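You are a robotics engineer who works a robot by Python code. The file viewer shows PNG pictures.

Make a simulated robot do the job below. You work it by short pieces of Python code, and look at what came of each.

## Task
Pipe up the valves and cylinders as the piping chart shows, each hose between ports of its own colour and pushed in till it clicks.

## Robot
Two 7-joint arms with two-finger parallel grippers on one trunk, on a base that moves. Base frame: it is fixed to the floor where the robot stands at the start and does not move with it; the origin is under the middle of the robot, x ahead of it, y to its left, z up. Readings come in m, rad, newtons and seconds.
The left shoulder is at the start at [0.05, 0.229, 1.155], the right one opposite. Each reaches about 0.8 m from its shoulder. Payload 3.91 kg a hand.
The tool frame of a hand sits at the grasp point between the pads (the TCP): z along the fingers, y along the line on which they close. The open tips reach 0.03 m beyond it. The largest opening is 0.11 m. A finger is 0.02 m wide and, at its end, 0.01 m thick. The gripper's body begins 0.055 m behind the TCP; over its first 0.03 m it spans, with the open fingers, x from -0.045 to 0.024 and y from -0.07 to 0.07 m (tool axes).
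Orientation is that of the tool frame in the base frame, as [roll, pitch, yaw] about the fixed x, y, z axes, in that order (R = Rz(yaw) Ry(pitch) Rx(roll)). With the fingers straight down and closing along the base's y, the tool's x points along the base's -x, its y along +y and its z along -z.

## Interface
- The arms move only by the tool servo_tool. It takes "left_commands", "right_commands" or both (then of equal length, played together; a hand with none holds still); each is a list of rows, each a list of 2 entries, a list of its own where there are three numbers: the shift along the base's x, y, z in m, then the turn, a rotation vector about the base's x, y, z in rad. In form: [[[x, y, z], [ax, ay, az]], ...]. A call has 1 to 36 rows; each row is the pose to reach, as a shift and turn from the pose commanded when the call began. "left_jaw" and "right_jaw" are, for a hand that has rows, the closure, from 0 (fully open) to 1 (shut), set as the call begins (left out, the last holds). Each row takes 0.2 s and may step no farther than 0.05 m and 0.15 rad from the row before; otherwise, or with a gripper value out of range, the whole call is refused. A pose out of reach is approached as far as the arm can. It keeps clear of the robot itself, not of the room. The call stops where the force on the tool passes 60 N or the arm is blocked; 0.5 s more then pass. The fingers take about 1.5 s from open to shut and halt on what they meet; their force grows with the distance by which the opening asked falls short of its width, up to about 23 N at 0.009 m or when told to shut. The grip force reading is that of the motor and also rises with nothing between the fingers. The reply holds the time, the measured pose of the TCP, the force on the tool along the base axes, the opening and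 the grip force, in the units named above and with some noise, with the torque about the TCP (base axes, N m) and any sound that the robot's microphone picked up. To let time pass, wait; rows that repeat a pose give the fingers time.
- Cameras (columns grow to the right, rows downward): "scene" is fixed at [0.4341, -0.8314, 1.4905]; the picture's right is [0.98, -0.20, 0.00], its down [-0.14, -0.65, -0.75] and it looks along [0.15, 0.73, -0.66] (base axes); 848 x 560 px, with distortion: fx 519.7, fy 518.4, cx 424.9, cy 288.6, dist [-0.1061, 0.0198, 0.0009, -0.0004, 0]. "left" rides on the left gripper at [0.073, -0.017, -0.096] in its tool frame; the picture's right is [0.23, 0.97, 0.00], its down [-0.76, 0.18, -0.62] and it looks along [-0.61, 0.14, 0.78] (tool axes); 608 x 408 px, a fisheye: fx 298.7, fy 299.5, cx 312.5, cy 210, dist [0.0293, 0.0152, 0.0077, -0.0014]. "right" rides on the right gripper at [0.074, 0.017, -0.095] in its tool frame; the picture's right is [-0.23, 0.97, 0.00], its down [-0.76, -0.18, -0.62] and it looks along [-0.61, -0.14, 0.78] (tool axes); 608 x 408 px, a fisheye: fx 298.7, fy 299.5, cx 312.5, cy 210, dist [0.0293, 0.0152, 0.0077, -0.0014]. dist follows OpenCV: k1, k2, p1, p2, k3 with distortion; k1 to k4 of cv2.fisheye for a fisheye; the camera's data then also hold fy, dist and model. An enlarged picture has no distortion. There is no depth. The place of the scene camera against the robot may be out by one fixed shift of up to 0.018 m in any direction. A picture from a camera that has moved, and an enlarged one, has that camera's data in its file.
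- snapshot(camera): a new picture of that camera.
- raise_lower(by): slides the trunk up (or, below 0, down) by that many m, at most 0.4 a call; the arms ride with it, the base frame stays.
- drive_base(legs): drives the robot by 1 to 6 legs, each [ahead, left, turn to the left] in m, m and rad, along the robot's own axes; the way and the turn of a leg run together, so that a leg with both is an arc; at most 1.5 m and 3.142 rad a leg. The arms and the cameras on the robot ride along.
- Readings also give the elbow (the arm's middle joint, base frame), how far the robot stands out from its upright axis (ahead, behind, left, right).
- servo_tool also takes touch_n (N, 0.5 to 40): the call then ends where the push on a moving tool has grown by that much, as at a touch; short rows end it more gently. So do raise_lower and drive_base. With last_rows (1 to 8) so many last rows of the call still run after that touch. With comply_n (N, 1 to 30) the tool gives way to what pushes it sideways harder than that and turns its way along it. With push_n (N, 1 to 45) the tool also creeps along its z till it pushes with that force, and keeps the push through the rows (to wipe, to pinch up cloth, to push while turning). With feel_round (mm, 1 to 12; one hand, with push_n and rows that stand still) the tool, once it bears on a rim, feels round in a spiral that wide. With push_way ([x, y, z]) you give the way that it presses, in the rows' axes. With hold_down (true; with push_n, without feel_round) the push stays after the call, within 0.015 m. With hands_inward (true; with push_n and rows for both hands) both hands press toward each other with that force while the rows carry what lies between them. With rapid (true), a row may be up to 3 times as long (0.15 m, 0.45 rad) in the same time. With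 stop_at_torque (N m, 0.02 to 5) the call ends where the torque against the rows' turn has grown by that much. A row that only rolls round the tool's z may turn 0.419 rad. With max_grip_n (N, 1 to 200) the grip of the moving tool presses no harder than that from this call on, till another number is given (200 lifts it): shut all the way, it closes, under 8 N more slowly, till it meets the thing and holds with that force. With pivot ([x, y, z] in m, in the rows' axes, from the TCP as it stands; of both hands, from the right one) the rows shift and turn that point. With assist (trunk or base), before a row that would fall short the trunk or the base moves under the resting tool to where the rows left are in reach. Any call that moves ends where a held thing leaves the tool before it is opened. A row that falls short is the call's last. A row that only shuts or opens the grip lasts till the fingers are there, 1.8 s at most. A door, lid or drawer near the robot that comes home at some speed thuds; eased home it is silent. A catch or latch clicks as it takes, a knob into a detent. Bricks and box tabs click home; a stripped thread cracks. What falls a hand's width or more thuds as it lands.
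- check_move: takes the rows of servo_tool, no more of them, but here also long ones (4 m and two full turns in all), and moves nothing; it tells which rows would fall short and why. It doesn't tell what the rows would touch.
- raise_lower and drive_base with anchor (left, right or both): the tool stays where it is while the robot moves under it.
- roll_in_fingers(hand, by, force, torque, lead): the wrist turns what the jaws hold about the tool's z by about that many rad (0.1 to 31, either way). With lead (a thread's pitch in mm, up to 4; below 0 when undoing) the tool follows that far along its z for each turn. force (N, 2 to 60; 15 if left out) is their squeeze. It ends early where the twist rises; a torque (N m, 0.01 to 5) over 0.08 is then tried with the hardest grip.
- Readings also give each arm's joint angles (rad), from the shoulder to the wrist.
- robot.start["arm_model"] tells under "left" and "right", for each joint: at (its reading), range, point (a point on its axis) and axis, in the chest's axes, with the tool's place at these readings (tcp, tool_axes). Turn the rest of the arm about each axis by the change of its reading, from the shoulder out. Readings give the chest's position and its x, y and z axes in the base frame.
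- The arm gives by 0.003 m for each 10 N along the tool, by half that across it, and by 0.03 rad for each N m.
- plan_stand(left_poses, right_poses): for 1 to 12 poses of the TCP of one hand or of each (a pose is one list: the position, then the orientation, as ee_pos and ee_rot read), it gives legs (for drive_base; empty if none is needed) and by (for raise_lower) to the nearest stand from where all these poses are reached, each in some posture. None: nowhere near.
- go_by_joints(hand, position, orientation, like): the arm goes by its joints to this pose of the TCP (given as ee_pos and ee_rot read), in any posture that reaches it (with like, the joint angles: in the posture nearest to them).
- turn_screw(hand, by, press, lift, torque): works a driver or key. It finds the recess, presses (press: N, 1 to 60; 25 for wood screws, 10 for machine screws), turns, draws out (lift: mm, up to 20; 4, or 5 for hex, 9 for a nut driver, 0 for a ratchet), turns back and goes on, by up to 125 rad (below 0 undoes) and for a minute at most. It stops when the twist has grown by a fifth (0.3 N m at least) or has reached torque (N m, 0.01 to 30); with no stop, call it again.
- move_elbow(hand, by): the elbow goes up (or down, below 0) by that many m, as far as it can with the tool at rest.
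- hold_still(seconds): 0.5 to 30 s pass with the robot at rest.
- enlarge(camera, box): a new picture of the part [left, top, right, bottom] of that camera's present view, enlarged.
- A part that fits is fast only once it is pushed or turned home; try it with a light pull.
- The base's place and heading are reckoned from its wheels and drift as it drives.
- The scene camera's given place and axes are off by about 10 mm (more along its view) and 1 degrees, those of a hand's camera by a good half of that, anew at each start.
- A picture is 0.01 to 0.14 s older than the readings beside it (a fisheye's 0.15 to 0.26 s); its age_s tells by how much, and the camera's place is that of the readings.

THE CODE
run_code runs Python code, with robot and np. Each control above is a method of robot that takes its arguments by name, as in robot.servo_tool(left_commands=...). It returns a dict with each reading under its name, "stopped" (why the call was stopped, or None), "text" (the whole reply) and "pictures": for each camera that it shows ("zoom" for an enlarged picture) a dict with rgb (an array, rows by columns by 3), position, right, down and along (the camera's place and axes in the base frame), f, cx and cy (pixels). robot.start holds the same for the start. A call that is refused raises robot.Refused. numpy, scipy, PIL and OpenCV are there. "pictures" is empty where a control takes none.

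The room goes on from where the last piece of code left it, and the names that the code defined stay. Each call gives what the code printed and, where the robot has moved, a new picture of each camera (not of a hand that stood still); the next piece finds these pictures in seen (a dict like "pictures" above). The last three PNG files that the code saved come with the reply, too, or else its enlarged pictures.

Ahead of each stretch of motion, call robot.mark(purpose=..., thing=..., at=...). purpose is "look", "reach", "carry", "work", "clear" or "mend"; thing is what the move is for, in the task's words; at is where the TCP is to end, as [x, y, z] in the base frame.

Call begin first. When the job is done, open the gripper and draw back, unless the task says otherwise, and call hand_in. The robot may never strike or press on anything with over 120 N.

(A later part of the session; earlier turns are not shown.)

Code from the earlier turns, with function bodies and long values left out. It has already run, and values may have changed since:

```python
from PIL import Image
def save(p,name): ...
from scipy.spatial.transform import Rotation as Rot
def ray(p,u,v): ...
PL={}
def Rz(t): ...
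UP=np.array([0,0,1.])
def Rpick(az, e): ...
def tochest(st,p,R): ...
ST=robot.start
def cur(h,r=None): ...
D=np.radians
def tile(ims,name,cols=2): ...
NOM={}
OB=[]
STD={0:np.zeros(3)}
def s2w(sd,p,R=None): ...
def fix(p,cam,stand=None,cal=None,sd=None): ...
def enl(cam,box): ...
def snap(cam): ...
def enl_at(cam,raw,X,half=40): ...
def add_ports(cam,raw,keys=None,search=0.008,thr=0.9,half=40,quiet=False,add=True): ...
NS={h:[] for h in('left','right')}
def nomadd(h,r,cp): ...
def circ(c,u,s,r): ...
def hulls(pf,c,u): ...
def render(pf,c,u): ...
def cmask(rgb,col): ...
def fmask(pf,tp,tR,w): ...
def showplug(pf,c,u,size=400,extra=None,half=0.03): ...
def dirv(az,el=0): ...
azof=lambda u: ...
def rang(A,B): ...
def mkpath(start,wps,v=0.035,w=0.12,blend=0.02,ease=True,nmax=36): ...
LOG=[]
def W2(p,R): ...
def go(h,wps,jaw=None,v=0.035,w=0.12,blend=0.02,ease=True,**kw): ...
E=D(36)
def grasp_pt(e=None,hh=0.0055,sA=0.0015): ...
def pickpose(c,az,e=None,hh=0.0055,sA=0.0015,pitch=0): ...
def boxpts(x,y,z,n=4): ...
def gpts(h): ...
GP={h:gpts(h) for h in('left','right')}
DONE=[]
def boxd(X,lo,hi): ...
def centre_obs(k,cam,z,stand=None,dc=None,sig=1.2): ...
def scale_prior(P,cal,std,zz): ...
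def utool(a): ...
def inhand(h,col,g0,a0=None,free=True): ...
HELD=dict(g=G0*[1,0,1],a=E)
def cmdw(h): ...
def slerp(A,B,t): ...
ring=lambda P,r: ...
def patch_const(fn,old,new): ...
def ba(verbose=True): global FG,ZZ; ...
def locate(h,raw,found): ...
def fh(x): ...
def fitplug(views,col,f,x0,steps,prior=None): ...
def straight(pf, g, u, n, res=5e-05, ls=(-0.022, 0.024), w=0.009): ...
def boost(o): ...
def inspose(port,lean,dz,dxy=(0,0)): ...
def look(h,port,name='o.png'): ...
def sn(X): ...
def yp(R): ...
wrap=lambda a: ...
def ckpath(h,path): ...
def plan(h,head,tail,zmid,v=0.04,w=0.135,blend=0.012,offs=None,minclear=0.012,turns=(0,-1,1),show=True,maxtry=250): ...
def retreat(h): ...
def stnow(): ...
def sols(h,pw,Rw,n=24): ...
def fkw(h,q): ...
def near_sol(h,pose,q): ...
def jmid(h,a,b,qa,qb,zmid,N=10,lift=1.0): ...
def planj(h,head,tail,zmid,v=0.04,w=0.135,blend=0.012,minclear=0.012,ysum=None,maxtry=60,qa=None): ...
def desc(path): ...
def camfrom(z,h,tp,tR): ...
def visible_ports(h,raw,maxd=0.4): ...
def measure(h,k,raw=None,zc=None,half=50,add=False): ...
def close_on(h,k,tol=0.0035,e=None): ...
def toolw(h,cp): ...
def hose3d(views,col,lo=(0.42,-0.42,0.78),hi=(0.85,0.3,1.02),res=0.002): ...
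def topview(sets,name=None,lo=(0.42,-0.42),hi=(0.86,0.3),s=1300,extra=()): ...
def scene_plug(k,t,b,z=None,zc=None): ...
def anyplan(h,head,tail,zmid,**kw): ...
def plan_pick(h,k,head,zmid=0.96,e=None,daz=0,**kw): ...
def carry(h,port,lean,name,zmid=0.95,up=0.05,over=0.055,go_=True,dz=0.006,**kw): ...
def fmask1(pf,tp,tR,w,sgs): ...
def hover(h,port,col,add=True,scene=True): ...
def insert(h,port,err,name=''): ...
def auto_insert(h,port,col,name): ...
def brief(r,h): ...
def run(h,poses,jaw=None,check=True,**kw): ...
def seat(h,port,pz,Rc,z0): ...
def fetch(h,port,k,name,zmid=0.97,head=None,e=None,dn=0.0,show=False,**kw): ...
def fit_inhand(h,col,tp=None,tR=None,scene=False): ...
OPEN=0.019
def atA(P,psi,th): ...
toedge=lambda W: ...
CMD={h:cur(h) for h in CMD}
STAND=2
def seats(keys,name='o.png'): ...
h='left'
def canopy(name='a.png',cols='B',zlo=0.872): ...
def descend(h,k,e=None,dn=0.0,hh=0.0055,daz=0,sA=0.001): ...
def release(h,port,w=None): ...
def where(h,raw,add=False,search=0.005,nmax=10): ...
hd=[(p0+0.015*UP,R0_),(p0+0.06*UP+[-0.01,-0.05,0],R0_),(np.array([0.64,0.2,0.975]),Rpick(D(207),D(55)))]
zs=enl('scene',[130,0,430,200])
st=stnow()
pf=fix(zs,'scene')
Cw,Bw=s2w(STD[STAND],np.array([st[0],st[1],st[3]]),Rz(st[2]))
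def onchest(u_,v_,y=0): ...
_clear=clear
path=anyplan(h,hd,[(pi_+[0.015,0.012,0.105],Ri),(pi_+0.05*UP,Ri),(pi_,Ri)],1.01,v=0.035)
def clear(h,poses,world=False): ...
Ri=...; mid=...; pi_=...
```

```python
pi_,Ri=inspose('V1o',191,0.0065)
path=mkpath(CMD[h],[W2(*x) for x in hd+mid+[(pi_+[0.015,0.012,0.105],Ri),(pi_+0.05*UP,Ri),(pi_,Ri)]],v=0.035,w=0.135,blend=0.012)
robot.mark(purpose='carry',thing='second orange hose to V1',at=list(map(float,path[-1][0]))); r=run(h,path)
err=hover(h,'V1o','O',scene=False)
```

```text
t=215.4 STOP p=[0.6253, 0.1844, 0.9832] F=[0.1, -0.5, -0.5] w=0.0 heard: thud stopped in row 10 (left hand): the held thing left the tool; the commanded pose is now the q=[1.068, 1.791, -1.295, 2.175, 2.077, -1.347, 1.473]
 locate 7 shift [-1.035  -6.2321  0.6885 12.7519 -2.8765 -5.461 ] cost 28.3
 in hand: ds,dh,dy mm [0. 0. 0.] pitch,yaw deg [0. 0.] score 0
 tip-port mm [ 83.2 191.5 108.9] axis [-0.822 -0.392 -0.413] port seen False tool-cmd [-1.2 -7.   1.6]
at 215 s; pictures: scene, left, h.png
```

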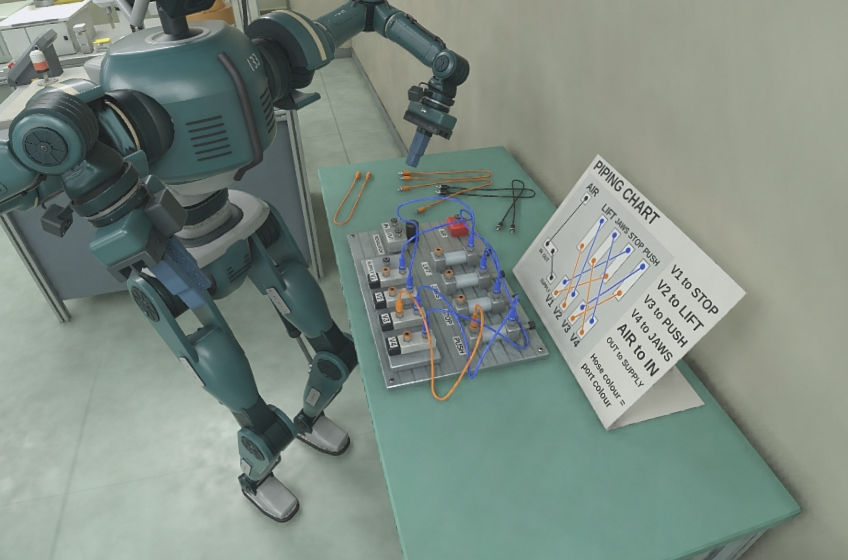

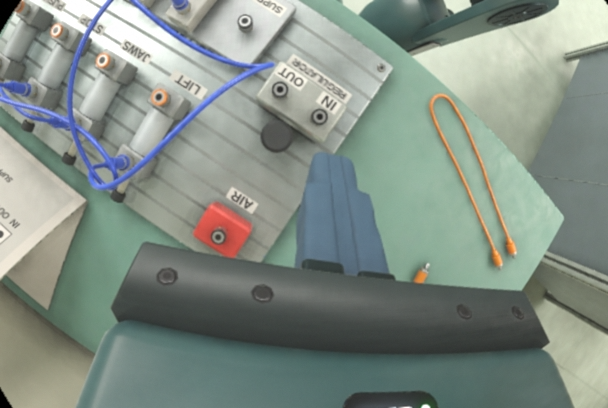

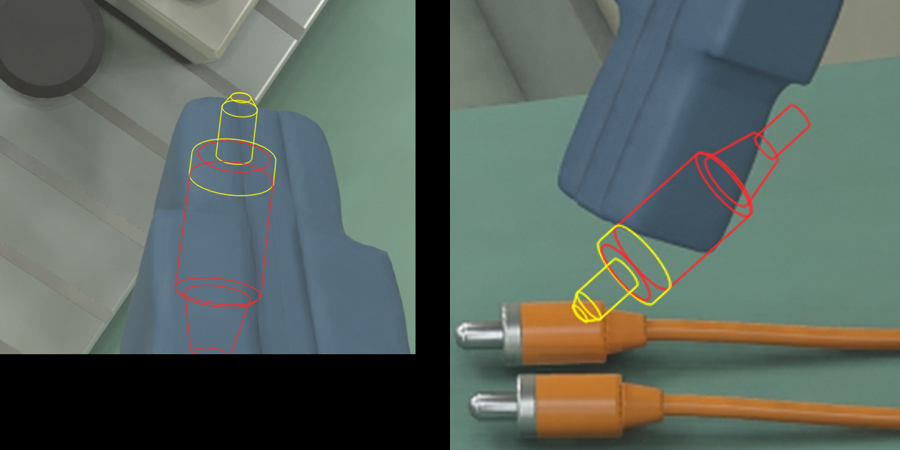

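```python
import inspect
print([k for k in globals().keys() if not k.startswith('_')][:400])
print(len(NS['left']), len(OB))
for o in OB[-10:]: print(str(o)[:200])
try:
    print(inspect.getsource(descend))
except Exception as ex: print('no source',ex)
s=snap('scene'); z=enl('scene',[300,120,560,290])
```

```text
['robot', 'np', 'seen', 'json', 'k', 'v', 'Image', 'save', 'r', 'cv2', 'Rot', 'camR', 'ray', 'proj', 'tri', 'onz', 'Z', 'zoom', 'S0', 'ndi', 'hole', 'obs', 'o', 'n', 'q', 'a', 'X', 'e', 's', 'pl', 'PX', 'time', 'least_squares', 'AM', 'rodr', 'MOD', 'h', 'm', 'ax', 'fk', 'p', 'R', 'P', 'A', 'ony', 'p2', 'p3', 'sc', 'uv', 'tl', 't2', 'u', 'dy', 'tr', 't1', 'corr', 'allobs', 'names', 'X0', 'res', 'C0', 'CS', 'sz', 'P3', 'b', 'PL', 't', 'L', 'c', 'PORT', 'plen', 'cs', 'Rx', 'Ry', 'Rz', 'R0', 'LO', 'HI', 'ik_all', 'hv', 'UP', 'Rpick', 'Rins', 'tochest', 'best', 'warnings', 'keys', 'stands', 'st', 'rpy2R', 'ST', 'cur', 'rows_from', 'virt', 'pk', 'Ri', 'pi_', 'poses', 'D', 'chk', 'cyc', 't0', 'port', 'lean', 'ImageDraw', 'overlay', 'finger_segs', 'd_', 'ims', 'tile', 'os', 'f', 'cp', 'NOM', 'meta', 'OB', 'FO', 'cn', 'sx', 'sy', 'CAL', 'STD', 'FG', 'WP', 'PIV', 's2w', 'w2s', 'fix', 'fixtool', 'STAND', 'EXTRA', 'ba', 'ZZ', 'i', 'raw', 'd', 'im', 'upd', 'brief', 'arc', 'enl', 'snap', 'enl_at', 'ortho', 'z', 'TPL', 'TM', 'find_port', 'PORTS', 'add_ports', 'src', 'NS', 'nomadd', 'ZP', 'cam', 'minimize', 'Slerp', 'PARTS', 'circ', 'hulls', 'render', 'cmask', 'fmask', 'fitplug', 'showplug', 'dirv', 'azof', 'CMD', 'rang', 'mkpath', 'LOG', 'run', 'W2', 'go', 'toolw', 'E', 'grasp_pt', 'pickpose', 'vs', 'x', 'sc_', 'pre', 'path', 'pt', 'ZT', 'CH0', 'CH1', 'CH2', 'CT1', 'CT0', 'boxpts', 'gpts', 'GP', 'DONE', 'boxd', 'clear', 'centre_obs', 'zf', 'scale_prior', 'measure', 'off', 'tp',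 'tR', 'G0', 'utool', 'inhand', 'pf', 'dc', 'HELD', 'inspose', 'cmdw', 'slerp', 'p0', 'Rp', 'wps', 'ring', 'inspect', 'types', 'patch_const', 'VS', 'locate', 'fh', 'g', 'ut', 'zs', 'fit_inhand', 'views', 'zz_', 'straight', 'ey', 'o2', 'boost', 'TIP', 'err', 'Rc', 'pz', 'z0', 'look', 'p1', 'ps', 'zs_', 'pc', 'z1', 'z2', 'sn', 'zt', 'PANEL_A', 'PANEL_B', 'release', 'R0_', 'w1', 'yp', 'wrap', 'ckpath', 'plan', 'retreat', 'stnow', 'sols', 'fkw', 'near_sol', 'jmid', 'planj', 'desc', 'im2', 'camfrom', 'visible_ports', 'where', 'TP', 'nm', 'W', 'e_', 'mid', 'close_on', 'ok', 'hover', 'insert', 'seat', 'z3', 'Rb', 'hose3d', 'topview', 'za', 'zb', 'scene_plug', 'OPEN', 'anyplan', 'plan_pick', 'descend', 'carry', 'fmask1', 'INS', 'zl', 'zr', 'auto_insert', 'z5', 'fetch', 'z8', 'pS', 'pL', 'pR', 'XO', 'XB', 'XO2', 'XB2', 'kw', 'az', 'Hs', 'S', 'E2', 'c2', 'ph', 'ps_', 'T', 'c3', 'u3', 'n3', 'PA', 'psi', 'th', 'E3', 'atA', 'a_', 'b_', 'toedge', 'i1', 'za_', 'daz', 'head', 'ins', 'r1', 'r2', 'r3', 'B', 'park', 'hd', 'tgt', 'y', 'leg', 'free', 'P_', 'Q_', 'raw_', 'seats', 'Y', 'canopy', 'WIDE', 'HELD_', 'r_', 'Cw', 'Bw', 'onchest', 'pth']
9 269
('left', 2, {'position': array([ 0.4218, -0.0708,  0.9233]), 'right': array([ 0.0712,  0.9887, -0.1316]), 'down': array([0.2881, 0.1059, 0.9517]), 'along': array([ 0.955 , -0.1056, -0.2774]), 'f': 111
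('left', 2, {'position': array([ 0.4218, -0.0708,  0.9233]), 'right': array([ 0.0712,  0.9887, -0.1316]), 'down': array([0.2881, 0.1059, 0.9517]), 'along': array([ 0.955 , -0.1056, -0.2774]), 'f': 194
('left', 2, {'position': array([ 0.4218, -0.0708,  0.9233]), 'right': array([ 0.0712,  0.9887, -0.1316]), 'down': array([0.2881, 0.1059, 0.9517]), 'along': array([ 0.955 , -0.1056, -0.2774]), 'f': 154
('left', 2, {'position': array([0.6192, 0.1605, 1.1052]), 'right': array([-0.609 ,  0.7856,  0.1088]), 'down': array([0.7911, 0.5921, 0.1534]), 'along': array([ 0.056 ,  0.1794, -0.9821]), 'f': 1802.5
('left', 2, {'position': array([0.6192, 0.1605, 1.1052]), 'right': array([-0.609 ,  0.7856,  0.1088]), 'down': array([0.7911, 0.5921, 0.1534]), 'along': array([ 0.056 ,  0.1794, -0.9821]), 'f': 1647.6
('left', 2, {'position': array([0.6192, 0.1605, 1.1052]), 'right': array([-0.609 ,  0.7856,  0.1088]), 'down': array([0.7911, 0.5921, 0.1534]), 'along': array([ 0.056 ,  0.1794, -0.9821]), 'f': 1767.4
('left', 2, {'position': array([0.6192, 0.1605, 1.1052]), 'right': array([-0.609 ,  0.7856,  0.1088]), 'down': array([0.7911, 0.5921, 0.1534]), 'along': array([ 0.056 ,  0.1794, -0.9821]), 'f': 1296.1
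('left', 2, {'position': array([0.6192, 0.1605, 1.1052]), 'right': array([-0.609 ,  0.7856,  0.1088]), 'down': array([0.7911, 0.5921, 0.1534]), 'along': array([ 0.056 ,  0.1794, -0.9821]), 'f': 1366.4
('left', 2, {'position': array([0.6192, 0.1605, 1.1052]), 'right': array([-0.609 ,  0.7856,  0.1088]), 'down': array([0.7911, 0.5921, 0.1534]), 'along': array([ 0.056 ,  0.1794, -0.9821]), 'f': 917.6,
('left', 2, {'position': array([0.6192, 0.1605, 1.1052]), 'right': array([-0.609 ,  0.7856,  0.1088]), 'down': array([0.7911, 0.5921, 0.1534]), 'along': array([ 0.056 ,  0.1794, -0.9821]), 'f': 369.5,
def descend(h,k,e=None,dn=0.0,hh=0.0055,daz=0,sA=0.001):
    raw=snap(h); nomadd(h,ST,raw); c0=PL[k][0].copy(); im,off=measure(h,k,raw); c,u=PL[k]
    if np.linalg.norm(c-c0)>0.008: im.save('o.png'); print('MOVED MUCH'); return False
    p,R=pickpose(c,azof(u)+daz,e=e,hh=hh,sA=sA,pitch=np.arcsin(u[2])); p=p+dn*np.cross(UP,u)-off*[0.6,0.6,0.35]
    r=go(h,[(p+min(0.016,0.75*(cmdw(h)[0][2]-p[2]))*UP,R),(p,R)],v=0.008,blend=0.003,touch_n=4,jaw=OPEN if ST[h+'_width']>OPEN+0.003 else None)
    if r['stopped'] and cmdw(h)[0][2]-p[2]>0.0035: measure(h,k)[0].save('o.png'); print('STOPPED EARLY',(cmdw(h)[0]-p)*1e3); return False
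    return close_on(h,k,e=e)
at 215 s; pictures: 1100_zoom.png
```

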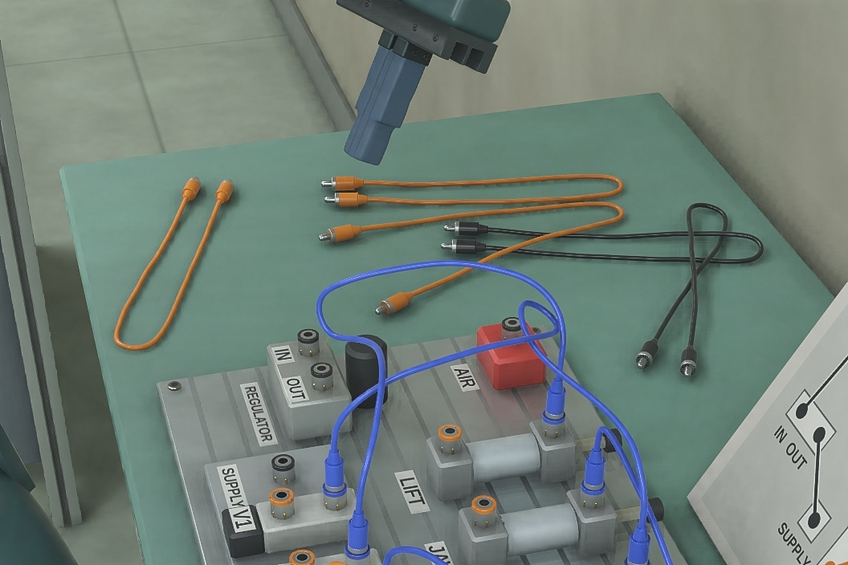

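```python
n0=len(OB)
bad=[i for i,o in enumerate(OB) if o[0]=='left' and np.linalg.norm(o[2]['position']-[0.6192,0.1605,1.1052])<1e-3]
print(bad)
OB[:]=[o for i,o in enumerate(OB) if i not in bad]
print([np.round(a*1e3,1) for a,b in NS['left']])
NS['left'].pop(); NOM['left']=(np.mean([a for a,b in NS['left']],0),Rot.from_matrix([b for a,b in NS['left']]).mean().as_matrix())
scene_plug('Od1',(376,313),(413,295),z)
scene_plug('Od2',(319,238),(361,230),z)
scene_plug('Oc1',(324,201),(366,199),z)
scene_plug('Oc2',(322,183),(363,184),z)
scene_plug('Ka1',(441,246),(487,247),z)
scene_plug('Ka2',(444,228),(488,229),z)
pf=fix(z,'scene')
ims=[showplug(pf,*PL[k],300,half=0.035) for k in ['Od1','Od2','Oc1','Oc2','Ka1','Ka2']]
tile(ims,'o.png',3)
print(cur('left'),CMD['left'][0])
raw=snap('left'); save(raw['rgb'],'l.png') if False else Image.fromarray(raw['rgb']).save('l.png')
```

```text
[262, 263, 264, 265, 266, 267, 268]
[array([ 74. , -18.5, -96.3]), array([ 74. , -18.1, -95.6]), array([ 71.6, -17.7, -95.4]), array([ 72.7, -17.2, -96.2]), array([ 72.3, -19.3, -95.9]), array([ 73.3, -19.2, -96.3]), array([ 72.4, -18.4, -96.8]), array([ 73.4, -19.2, -95.3]), array([ 75.4, -19.3, -97.1])]
Od1 [0.6514 0.2577 0.7859] -149.4 203
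Od2 [0.631  0.3744 0.7859] -171.2 241
Oc1 [0.6481 0.4324 0.7859] 161.1 310
Oc2 [0.6503 0.4579 0.7859] 168.9 291
Ka1 [0.727  0.3304 0.7859] 165.6 16
Ka2 [0.7358 0.3587 0.7859] 165.6 40
(array([0.6253, 0.1844, 0.9832]), array([[-0.7741, -0.4452, -0.45  ],
       [-0.3822,  0.8954, -0.2284],
       [ 0.5047, -0.0048, -0.8633]])) [0.6253 0.1844 0.9832]
at 215 s; pictures: o.png, l.png
```

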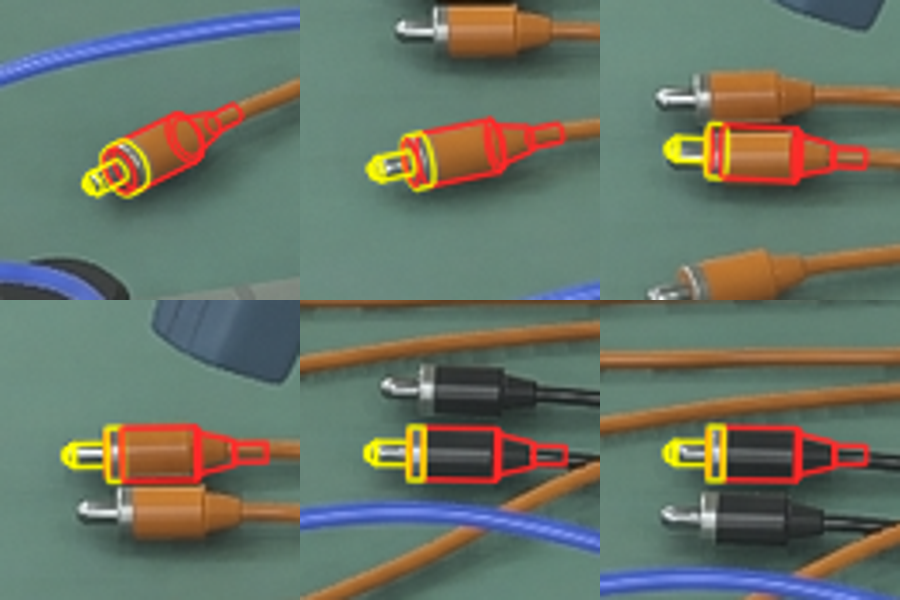

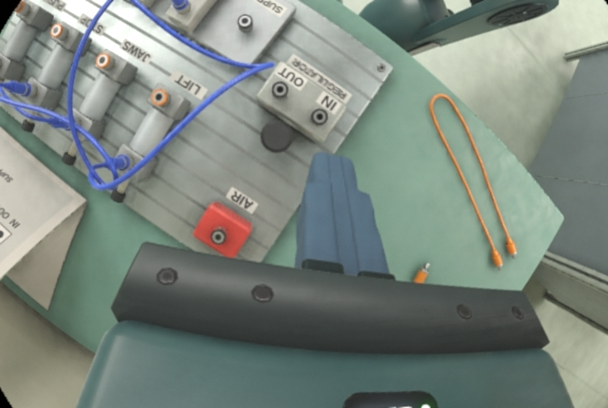

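```python
z2=enl('scene',[430,160,540,225])
for r in LOG[-4:]: print(r['text'][:900]); print('--')
```

```text
clock: 210.5
left_ee_pos: [0.6764, 0.3587, 0.8362]
left_ee_rot: [-3.136, -0.947, -2.563]
left_contact_force: [0.8, 0.1, -0.3]
left_ft_torque: [-0.01, -0.01, -0.01]
left_width: 0.0284
left_gripper_force: 0.1
left_joint angles: [0.874, 1.567, -1.868, 1.203, 2.63, -1.496, 0.417]
left_elbow: [0.6118, 0.4487, 1.1802]
right_ee_pos: [0.2586, -0.3608, 1.1346]
right_ee_rot: [-3.14, 0.36, 3.091]
right_contact_force: [0.1, 0.2, -0.3]
right_ft_torque: [0.01, 0.04, -0.01]
right_width: 0.0188
right_gripper_force: 0.1
right_joint angles: [2.093, 1.496, -1.642, 2.271, -1.29, 1.527, -3.007]
right_elbow: [-0.0933, -0.3664, 1.2153]
left joints allow a turn about the tool's z of: [3.316, -2.443]
the trunk leant on something, up to 4 N
trunk travel left (down, up): [-0.416, 0.087]
robot x, y, heading: [0.2032, 0.0908, -0.735]
stands out: [0.383, 0.295, 0.721, 0.599]
chest position: [0.2037, 0.0904, 1.1934]
c
--
clock: 212.3
left_ee_pos: [0.6783, 0.3562, 0.808]
left_ee_rot: [-3.137, -0.946, -2.566]
left_contact_force: [-0.1, 0.1, 0.8]
left_ft_torque: [-0.01, 0.03, 0.03]
left_width: 0.0186
left_gripper_force: 0.0
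left_joint angles: [0.817, 1.478, -1.894, 1.112, 2.69, -1.47, 0.354]
left_elbow: [0.623, 0.4347, 1.1551]
right_ee_pos: [0.2588, -0.3609, 1.1346]
right_ee_rot: [-3.141, 0.359, 3.092]
right_contact_force: [-0.3, 0.2, -0.9]
right_ft_torque: [0.01, -0.01, -0.03]
right_width: 0.0188
right_gripper_force: 0.0
right_joint angles: [2.093, 1.496, -1.642, 2.271, -1.29, 1.527, -3.007]
right_elbow: [-0.0933, -0.3664, 1.2153]
left joints allow a turn about the tool's z of: [3.316, -2.618]
trunk travel left (down, up): [-0.414, 0.089]
robot x, y, heading: [0.2032, 0.0908, -0.735]
stands out: [0.384, 0.295, 0.72, 0.599]
chest position: [0.2039, 0.0904, 1.1934]
chest axes: [[0.741, -0.6715, -0.0001], [0.
--
clock: 212.9
left_ee_pos: [0.6782, 0.356, 0.808]
left_ee_rot: [-3.137, -0.946, -2.566]
left_contact_force: [0.2, -0.4, -0.5]
left_mean force: [-0.07, 0.16, 0.25]
left_ft_torque: [0.01, -0.02, 0.03]
left_width: 0.0107
left_gripper_force: 23.2
left_joint angles: [0.817, 1.478, -1.894, 1.114, 2.69, -1.47, 0.354]
left_elbow: [0.623, 0.4347, 1.1551]
right_ee_pos: [0.2587, -0.3608, 1.1346]
right_ee_rot: [-3.141, 0.359, 3.092]
right_contact_force: [-0.1, -0.1, -0.2]
right_mean force: [0.04, 0.19, -0.03]
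right_ft_torque: [0.01, -0.01, -0.02]
right_width: 0.0188
right_gripper_force: 0.0
right_joint angles: [2.093, 1.496, -1.642, 2.271, -1.29, 1.527, -3.007]
right_elbow: [-0.0933, -0.3664, 1.2153]
left joints allow a turn about the tool's z of: [3.316, -2.618]
trunk travel left (down, up): [-0.414, 0.089]
robot x, y, heading: [0.2032, 0.0908, -0.735]
stands out: [0.384, 0.295, 0.719, 0.599]
chest 
--
clock: 215.4
left_ee_pos: [0.6253, 0.1844, 0.9832]
left_ee_rot: [-3.136, -0.529, -2.683]
left_contact_force: [0.1, -0.5, -0.5]
left_ft_torque: [-0.02, 0.05, 0.0]
left_width: 0.0
left_gripper_force: 18.1
left_joint angles: [1.068, 1.791, -1.295, 2.175, 2.077, -1.347, 1.473]
left_elbow: [0.5723, 0.483, 1.2204]
right_ee_pos: [0.2597, -0.3608, 1.135]
right_ee_rot: [-3.141, 0.359, 3.092]
right_contact_force: [-0.3, -0.1, 0.2]
right_ft_torque: [-0.01, -0.02, -0.03]
right_width: 0.0188
right_gripper_force: 0.2
right_joint angles: [2.096, 1.492, -1.639, 2.267, -1.283, 1.534, -3.007]
right_elbow: [-0.0922, -0.3675, 1.2112]
left joints allow a turn about the tool's z of: [4.538, -1.571]
trunk travel left (down, up): [-0.411, 0.092]
robot x, y, heading: [0.2032, 0.091, -0.735]
stands out: [0.383, 0.295, 0.597, 0.598]
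chest position: [0.204, 0.0918, 1.1922]
chest axes: [[0.7411, -0.6714, 0.0005], [0
--
at 215 s; pictures: 1102_zoom.png
```

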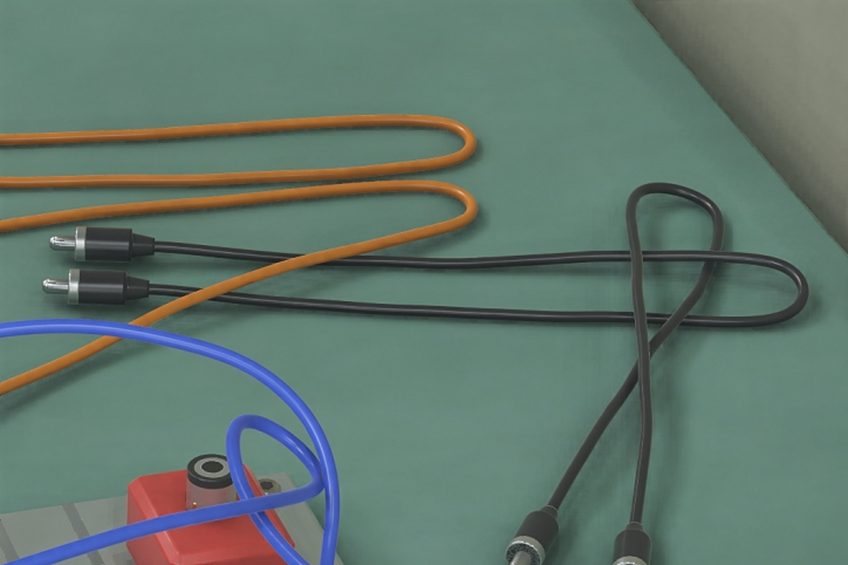

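```python
def close_on(h,k,tol=0.0035,e=None,hmin=0.0046):
    e=e or E
    im,off=measure(h,k); tp,tR=TP; g=tR.T@(PL[k][0]-tp); ut=tR.T@PL[k][1]
    hh=(g[0]+0.0097)*np.cos(e)-(g[2]-0.0302)*np.sin(e); sA=-((g[0]+0.0097)*np.sin(e)+(g[2]-0.0302)*np.cos(e)); print(' h %.1f sA %.1f y %.1f yaw %.1f'%(hh*1e3,sA*1e3,g[1]*1e3,np.degrees(ut[1])))
    ok=hh>hmin and abs(sA-0.0015)<tol and abs(g[1])<0.004 and abs(ut[1])<0.2
    if ok:
        run(h,[CMD[h]],jaw=0.0); HELD.update(g=g*[1,0,1],a=float(np.arctan2(ut[0],ut[2])))
        g2,u2,views=fit_inhand(h,k[0]); tile([im,showplug(views[0][0],g2,u2,400,half=0.025)],'o.png',2)
    else: im.save('o.png'); print('NOT CLOSED')
    return ok and 0.009<ST[h+'_width']<0.0125
h='left'; k='Od1'; c,u=PL[k]; p,R=pickpose(c,azof(u),sA=0.001); pre=p+0.03*UP
p0,R0_=cmdw(h); print(p0,p,clear(h,[(p,R)],True))
path=mkpath(CMD[h],[W2(pre+0.07*UP,R),W2(pre,R)],v=0.035,w=0.12,blend=0.02)
print(len(path),clear(h,path),ckpath(h,path)[:200])
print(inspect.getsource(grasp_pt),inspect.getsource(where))
print([ (round(r['clock'],1),r['left_ee_pos'][2],r['left_width']) for r in LOG if 'left_width' in r and 0.009<r['left_width']<0.0125 and r['left_ee_pos'][2]<0.82])
```

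```text
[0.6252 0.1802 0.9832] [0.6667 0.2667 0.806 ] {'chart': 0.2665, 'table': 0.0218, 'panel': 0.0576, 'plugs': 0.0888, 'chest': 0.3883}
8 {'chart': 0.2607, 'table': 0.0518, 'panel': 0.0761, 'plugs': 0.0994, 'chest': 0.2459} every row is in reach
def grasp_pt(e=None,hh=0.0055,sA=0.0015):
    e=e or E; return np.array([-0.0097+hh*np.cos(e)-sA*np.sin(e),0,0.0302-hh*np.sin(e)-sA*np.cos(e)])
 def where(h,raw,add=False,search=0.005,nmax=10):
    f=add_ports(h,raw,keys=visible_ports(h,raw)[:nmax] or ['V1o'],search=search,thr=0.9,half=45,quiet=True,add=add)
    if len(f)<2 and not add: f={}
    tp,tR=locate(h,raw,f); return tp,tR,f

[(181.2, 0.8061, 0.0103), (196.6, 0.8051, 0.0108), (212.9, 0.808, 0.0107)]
at 215 s; pictures: scene
```

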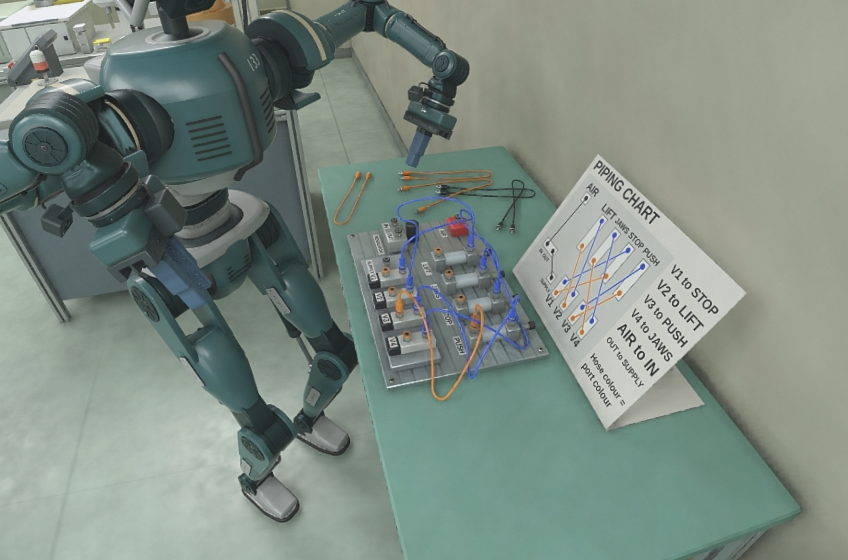

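```python
robot.mark(purpose='mend',thing='dropped orange hose plug',at=list(map(float,W2(p,R)[0])))
r=run(h,path,jaw=OPEN)
raw=snap(h); nomadd(h,ST,raw); im,off=measure(h,k,raw); im.save('o.png')
```

```text
t=217.5  p=[0.6653, 0.2702, 0.8365] F=[0.7, -0.3, 0.0] w=0.0191  
Od1 at [0.6532 0.2587 0.7859] az -149.8 moved [1.8 1.1 0. ] score 61 tool-cmd [-0.8 -1.2  0.6] in tool [-32.6   0.4  41.3]
at 217 s; pictures: scene, left, o.png
```

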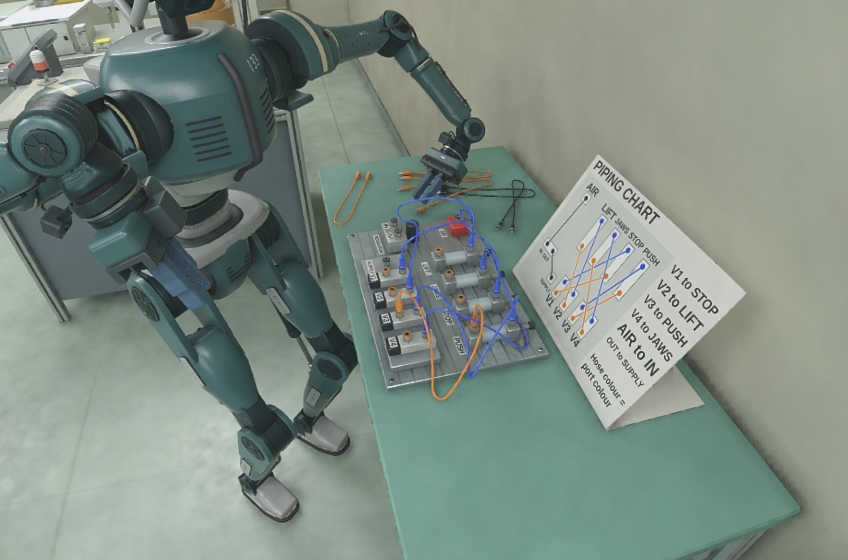

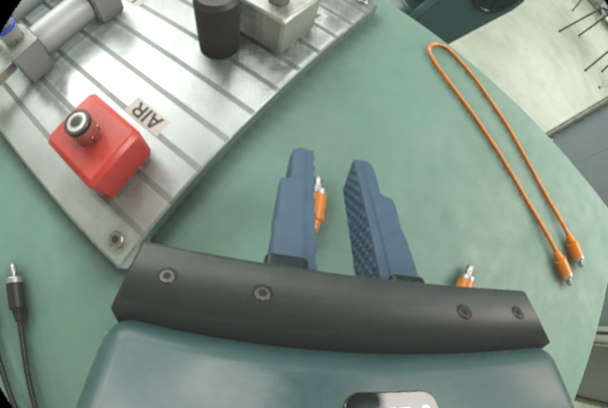

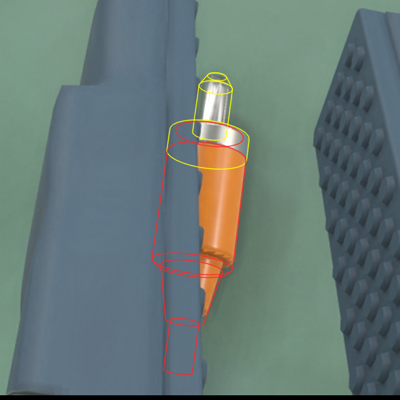

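```python
ok=descend(h,k,hh=0.0062); print(ok,HELD)
```

```text
Od1 at [0.6532 0.2586 0.7859] az -149.7 moved [ 0.  -0.1  0. ] score 58 tool-cmd [-0.8 -1.2  0.6] in tool [-32.6   0.3  41.4]
t=219.2  p=[0.6685, 0.2717, 0.8052] F=[-1.7, 0.2, 1.7] w=0.019  
Od1 at [0.6536 0.2586 0.7859] az -149.7 moved [ 0.5 -0.1  0. ] score 266 tool-cmd [-0.1 -1.6  0.3] in tool [-5.7  0.5 25.4]
 h 6.0 sA 1.5 y 0.5 yaw -0.2
t=219.8  p=[0.6683, 0.2712, 0.8063] F=[-0.4, 1.8, 3.2] w=0.0105  
 in hand: ds,dh,dy mm [ 1.1 -0.1 -0.7] pitch,yaw deg [ 0.2 -0.1] score 92
True {'g': array([-0.0057,  0.    ,  0.0254]), 'a': 0.6248195147328974}
at 220 s; pictures: scene, left, o.png
```

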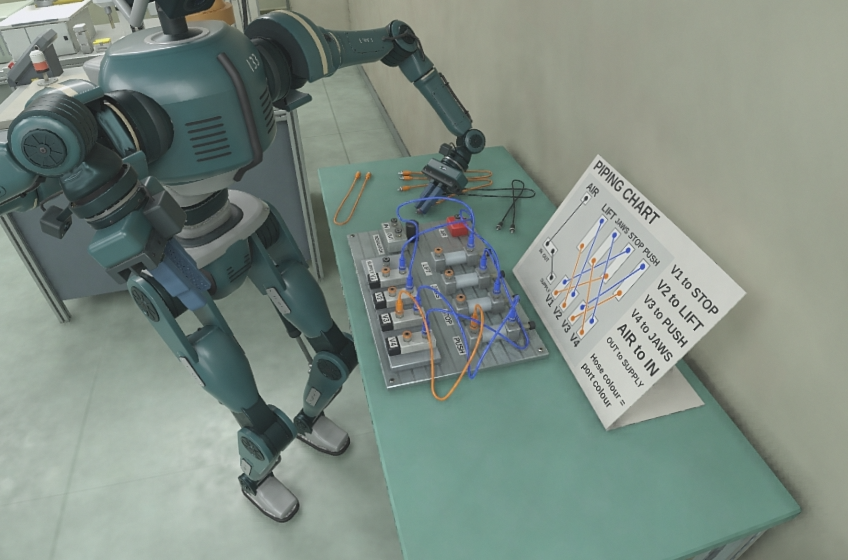

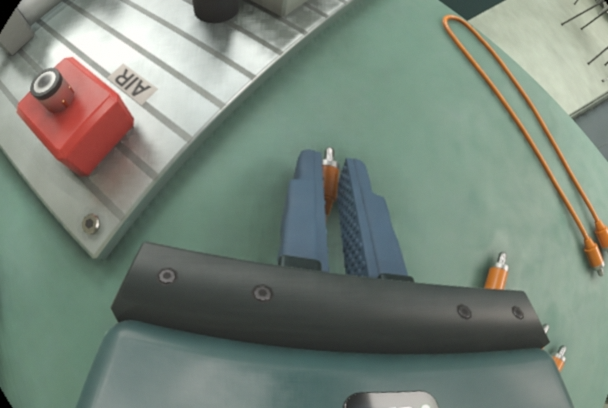

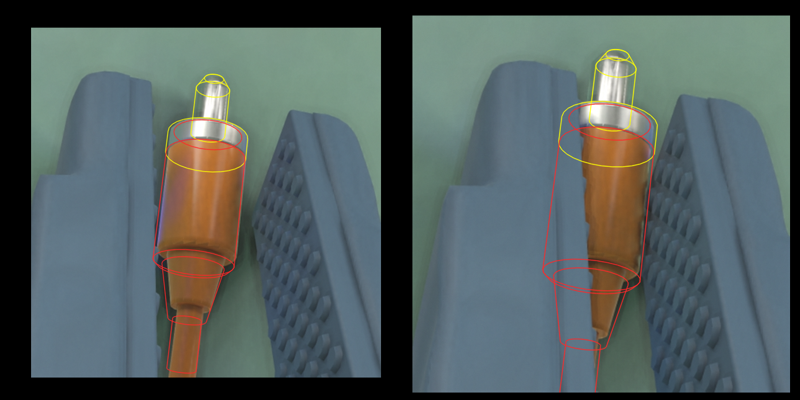

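```python
port='V1o'; p0,R0_=cmdw(h); pi_,Ri=inspose(port,191,0.006)
wps=[(p0+0.02*UP,R0_),(p0+[-0.003,-0.005,0.07],R0_),(np.array([0.64,0.205,0.975]),Rpick(D(207),D(55))),(np.array([0.583,0.108,1.008]),Rpick(D(203),D(74))),(np.array([0.54,0.035,1.006]),Rpick(D(198),D(103))),(pi_+[0.015,0.012,0.105],Ri),(pi_+0.05*UP,Ri),(pi_,Ri)]
path=mkpath(CMD[h],[W2(*x) for x in wps],v=0.03,w=0.12,blend=0.012)
cl=clear(h,path); t=ckpath(h,path); print(len(path),cl,t[:300],np.degrees(yp(Ri)))
if 'every row is in reach' in t and min(cl.values())>0.012:
    robot.mark(purpose='carry',thing='orange hose to V1',at=list(map(float,path[-1][0])))
    r=run(h,path)
    if not r['stopped']: err=hover(h,port,'O',scene=False)
```

```text
24 {'chart': 0.2622, 'table': 0.0305, 'panel': 0.063, 'plugs': 0.0829, 'chest': 0.0201} every row is in reach [191.     125.7995]
t=225.2  p=[0.5005, -0.0301, 0.8835] F=[0.2, 0.3, 0.7] w=0.0104  q=[1.456, 0.202, -2.049, 2.176, 1.094, -1.855, 3.009]
 locate 5 shift [-0.7212  0.0531 -0.6642  1.2501 -0.0764  0.5814] cost 0.8
 in hand: ds,dh,dy mm [ 1.2 -0.1 -0.5] pitch,yaw deg [0.5 0.5] score 93
 tip-port mm [-1.3 -0.4  3.8] axis [-0.009  0.001 -1.   ] port seen True tool-cmd [-1.1 -0.5 -1. ]
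at 225 s; pictures: scene, left, h.png
```

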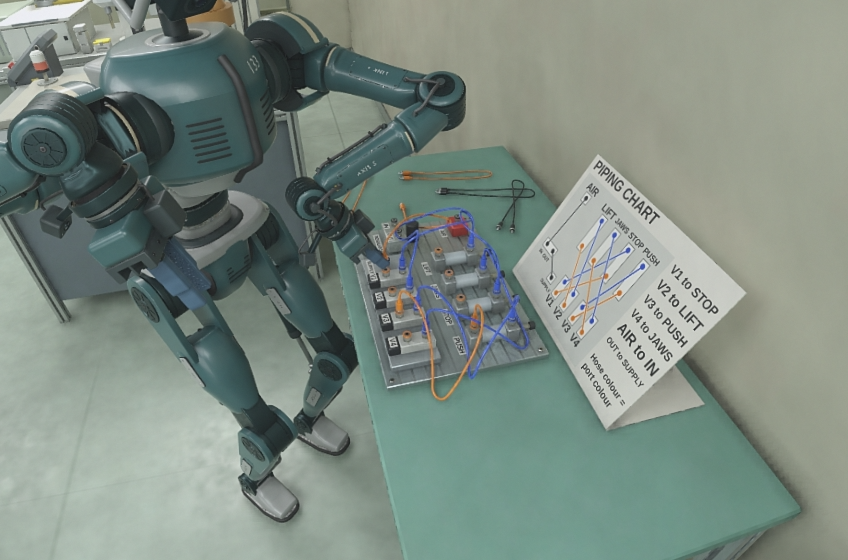

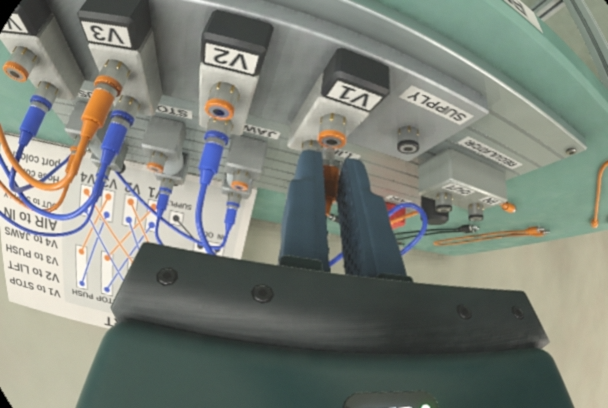

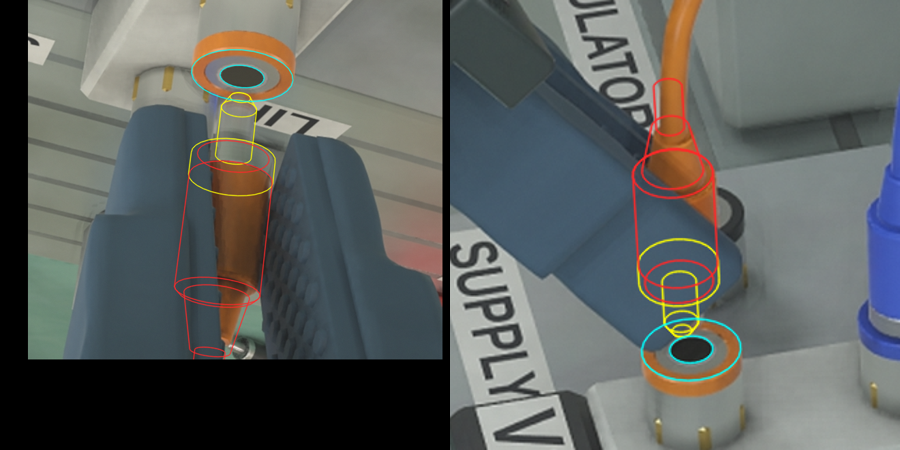

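```python
ok=insert(h,'V1o',err,'orange hose'); print(ok,DONE)
z=enl('scene',[350,170,510,280])
```

```text
t=226.3  p=[0.5006, -0.0295, 0.8779] F=[-0.1, 2.5, 2.1] w=0.0104  
 depth 1.4
t=227.6  p=[0.501, -0.0294, 0.8692] F=[-0.4, 3.0, 17.9] w=0.0104 heard: snap 
 depth 10.1 snap
t=228.4  p=[0.4999, -0.0289, 0.8708] F=[0.6, -0.5, -9.3] w=0.0105  
 pull -9.3 rose 1.6
True ['V4b', 'JAWSb', 'PUSHb', 'V3b', 'PUSHo', 'V3o', 'STOPb', 'V1b', 'LIFTb', 'V2b', 'V1o']
at 228 s; pictures: scene, left, o.png
```

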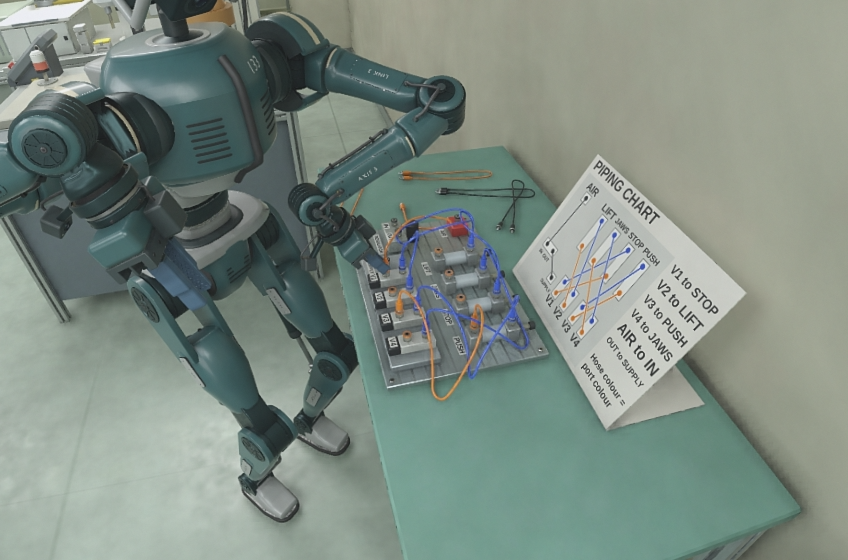

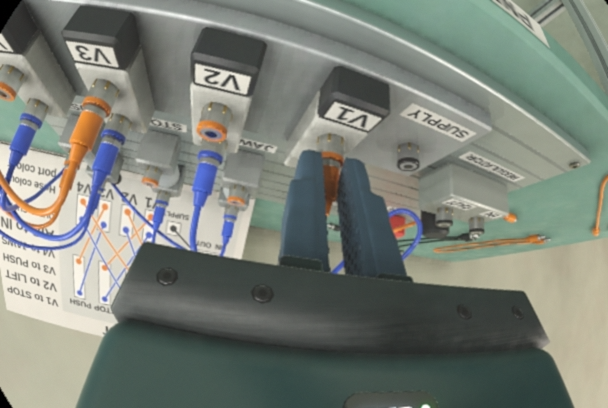

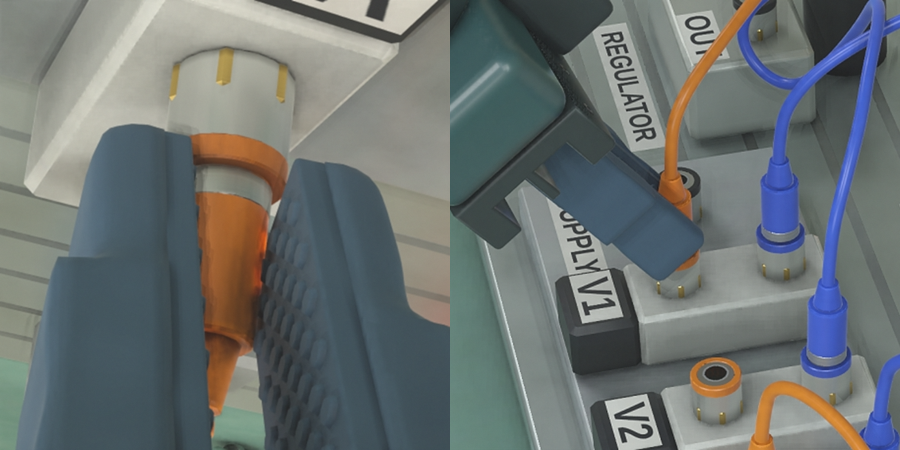

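```python
z=enl('scene',[370,185,490,265])
zl=enl('left',[380,160,560,280])
zr=enl('right',[0,0,608,408])
```

```text
at 228 s; pictures: 1151_zoom.png, 1152_zoom.png, 1153_zoom.png
```

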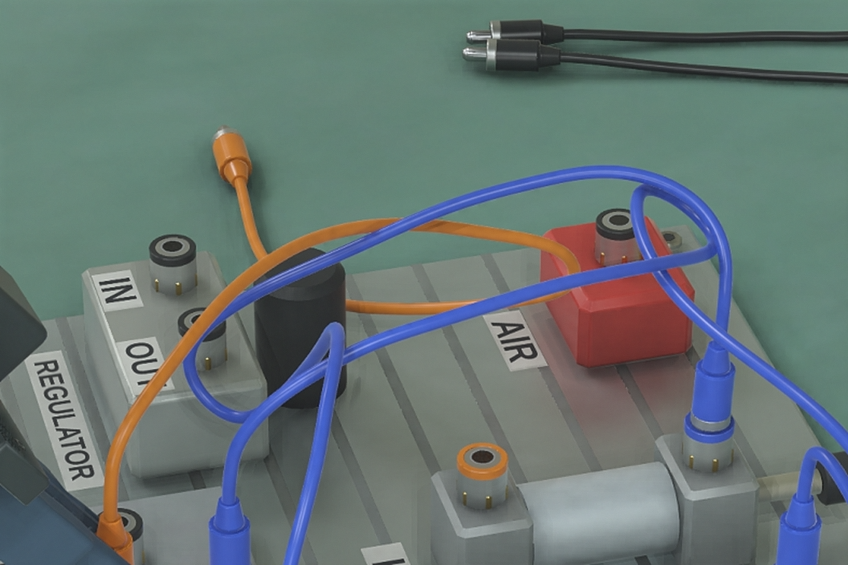

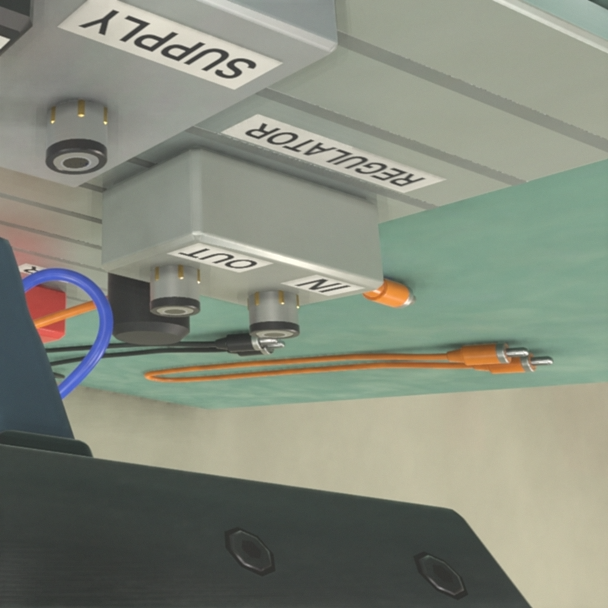

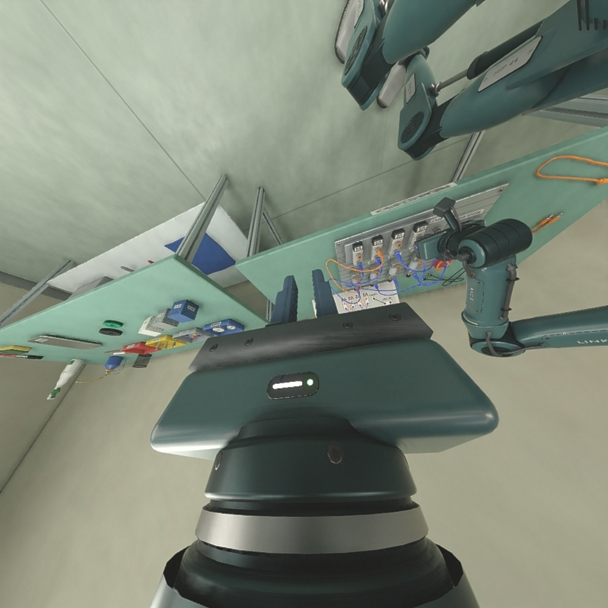

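```python
scene_plug('Od2',(222,126),(241,183),z)
showplug(fix(z,'scene'),*PL['Od2'],400,half=0.035).save('o.png')
c,u=PL['Od2']
for e in (36,40,45,50,55,60):
    p,R=pickpose(c,azof(u),e=D(e)); print(e,clear(h,[(p,R)],True))
print(GP[h].min(0),GP[h].max(0),len(GP[h]))
```

```text
Od2 [0.6092 0.2823 0.7859] 88.2 215
36 {'chart': 0.2257, 'table': 0.0218, 'panel': -0.0061, 'plugs': 0.0095, 'chest': 0.2264}
40 {'chart': 0.2357, 'table': 0.0281, 'panel': 0.0019, 'plugs': 0.0104, 'chest': 0.2203}
45 {'chart': 0.2454, 'table': 0.0358, 'panel': 0.0115, 'plugs': 0.016, 'chest': 0.215}
50 {'chart': 0.2548, 'table': 0.0432, 'panel': 0.0183, 'plugs': 0.0263, 'chest': 0.2126}
55 {'chart': 0.2646, 'table': 0.0503, 'panel': 0.027, 'plugs': 0.0364, 'chest': 0.2127}
60 {'chart': 0.2747, 'table': 0.057, 'panel': 0.0359, 'plugs': 0.0461, 'chest': 0.2137}
[-0.046 -0.058 -0.23 ] [ 0.1    0.058 -0.054] 446
at 228 s; pictures: o.png
```

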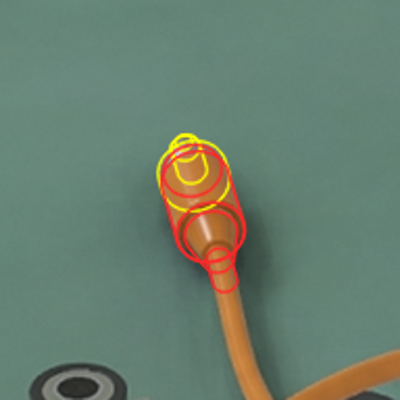

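```python
zs=enl('scene',[360,185,560,360]); zr=enl('right',[345,235,485,305]); 
SB=hose3d([fix(zs,'scene'),fix(zr,'right')],'B',lo=(0.45,-0.35,0.79),hi=(0.82,0.3,0.99),res=0.002)
SO=hose3d([fix(zs,'scene'),fix(zr,'right')],'O',lo=(0.45,-0.35,0.78),hi=(0.82,0.3,0.99),res=0.002)
a=topview([SB],hi=(0.8,0.3),lo=(0.46,-0.35),s=1250); b=topview([SO],hi=(0.8,0.3),lo=(0.46,-0.35),s=1250)
T=Image.new('RGB',(a.width,2*a.height)); T.paste(a,(0,0)); T.paste(b,(0,a.height)); T.save('a.png')
Image.fromarray(zs['rgb']).save('b.png'); Image.fromarray(zr['rgb']).save('c.png')
```

```text
at 228 s; pictures: a.png, b.png, c.png
```

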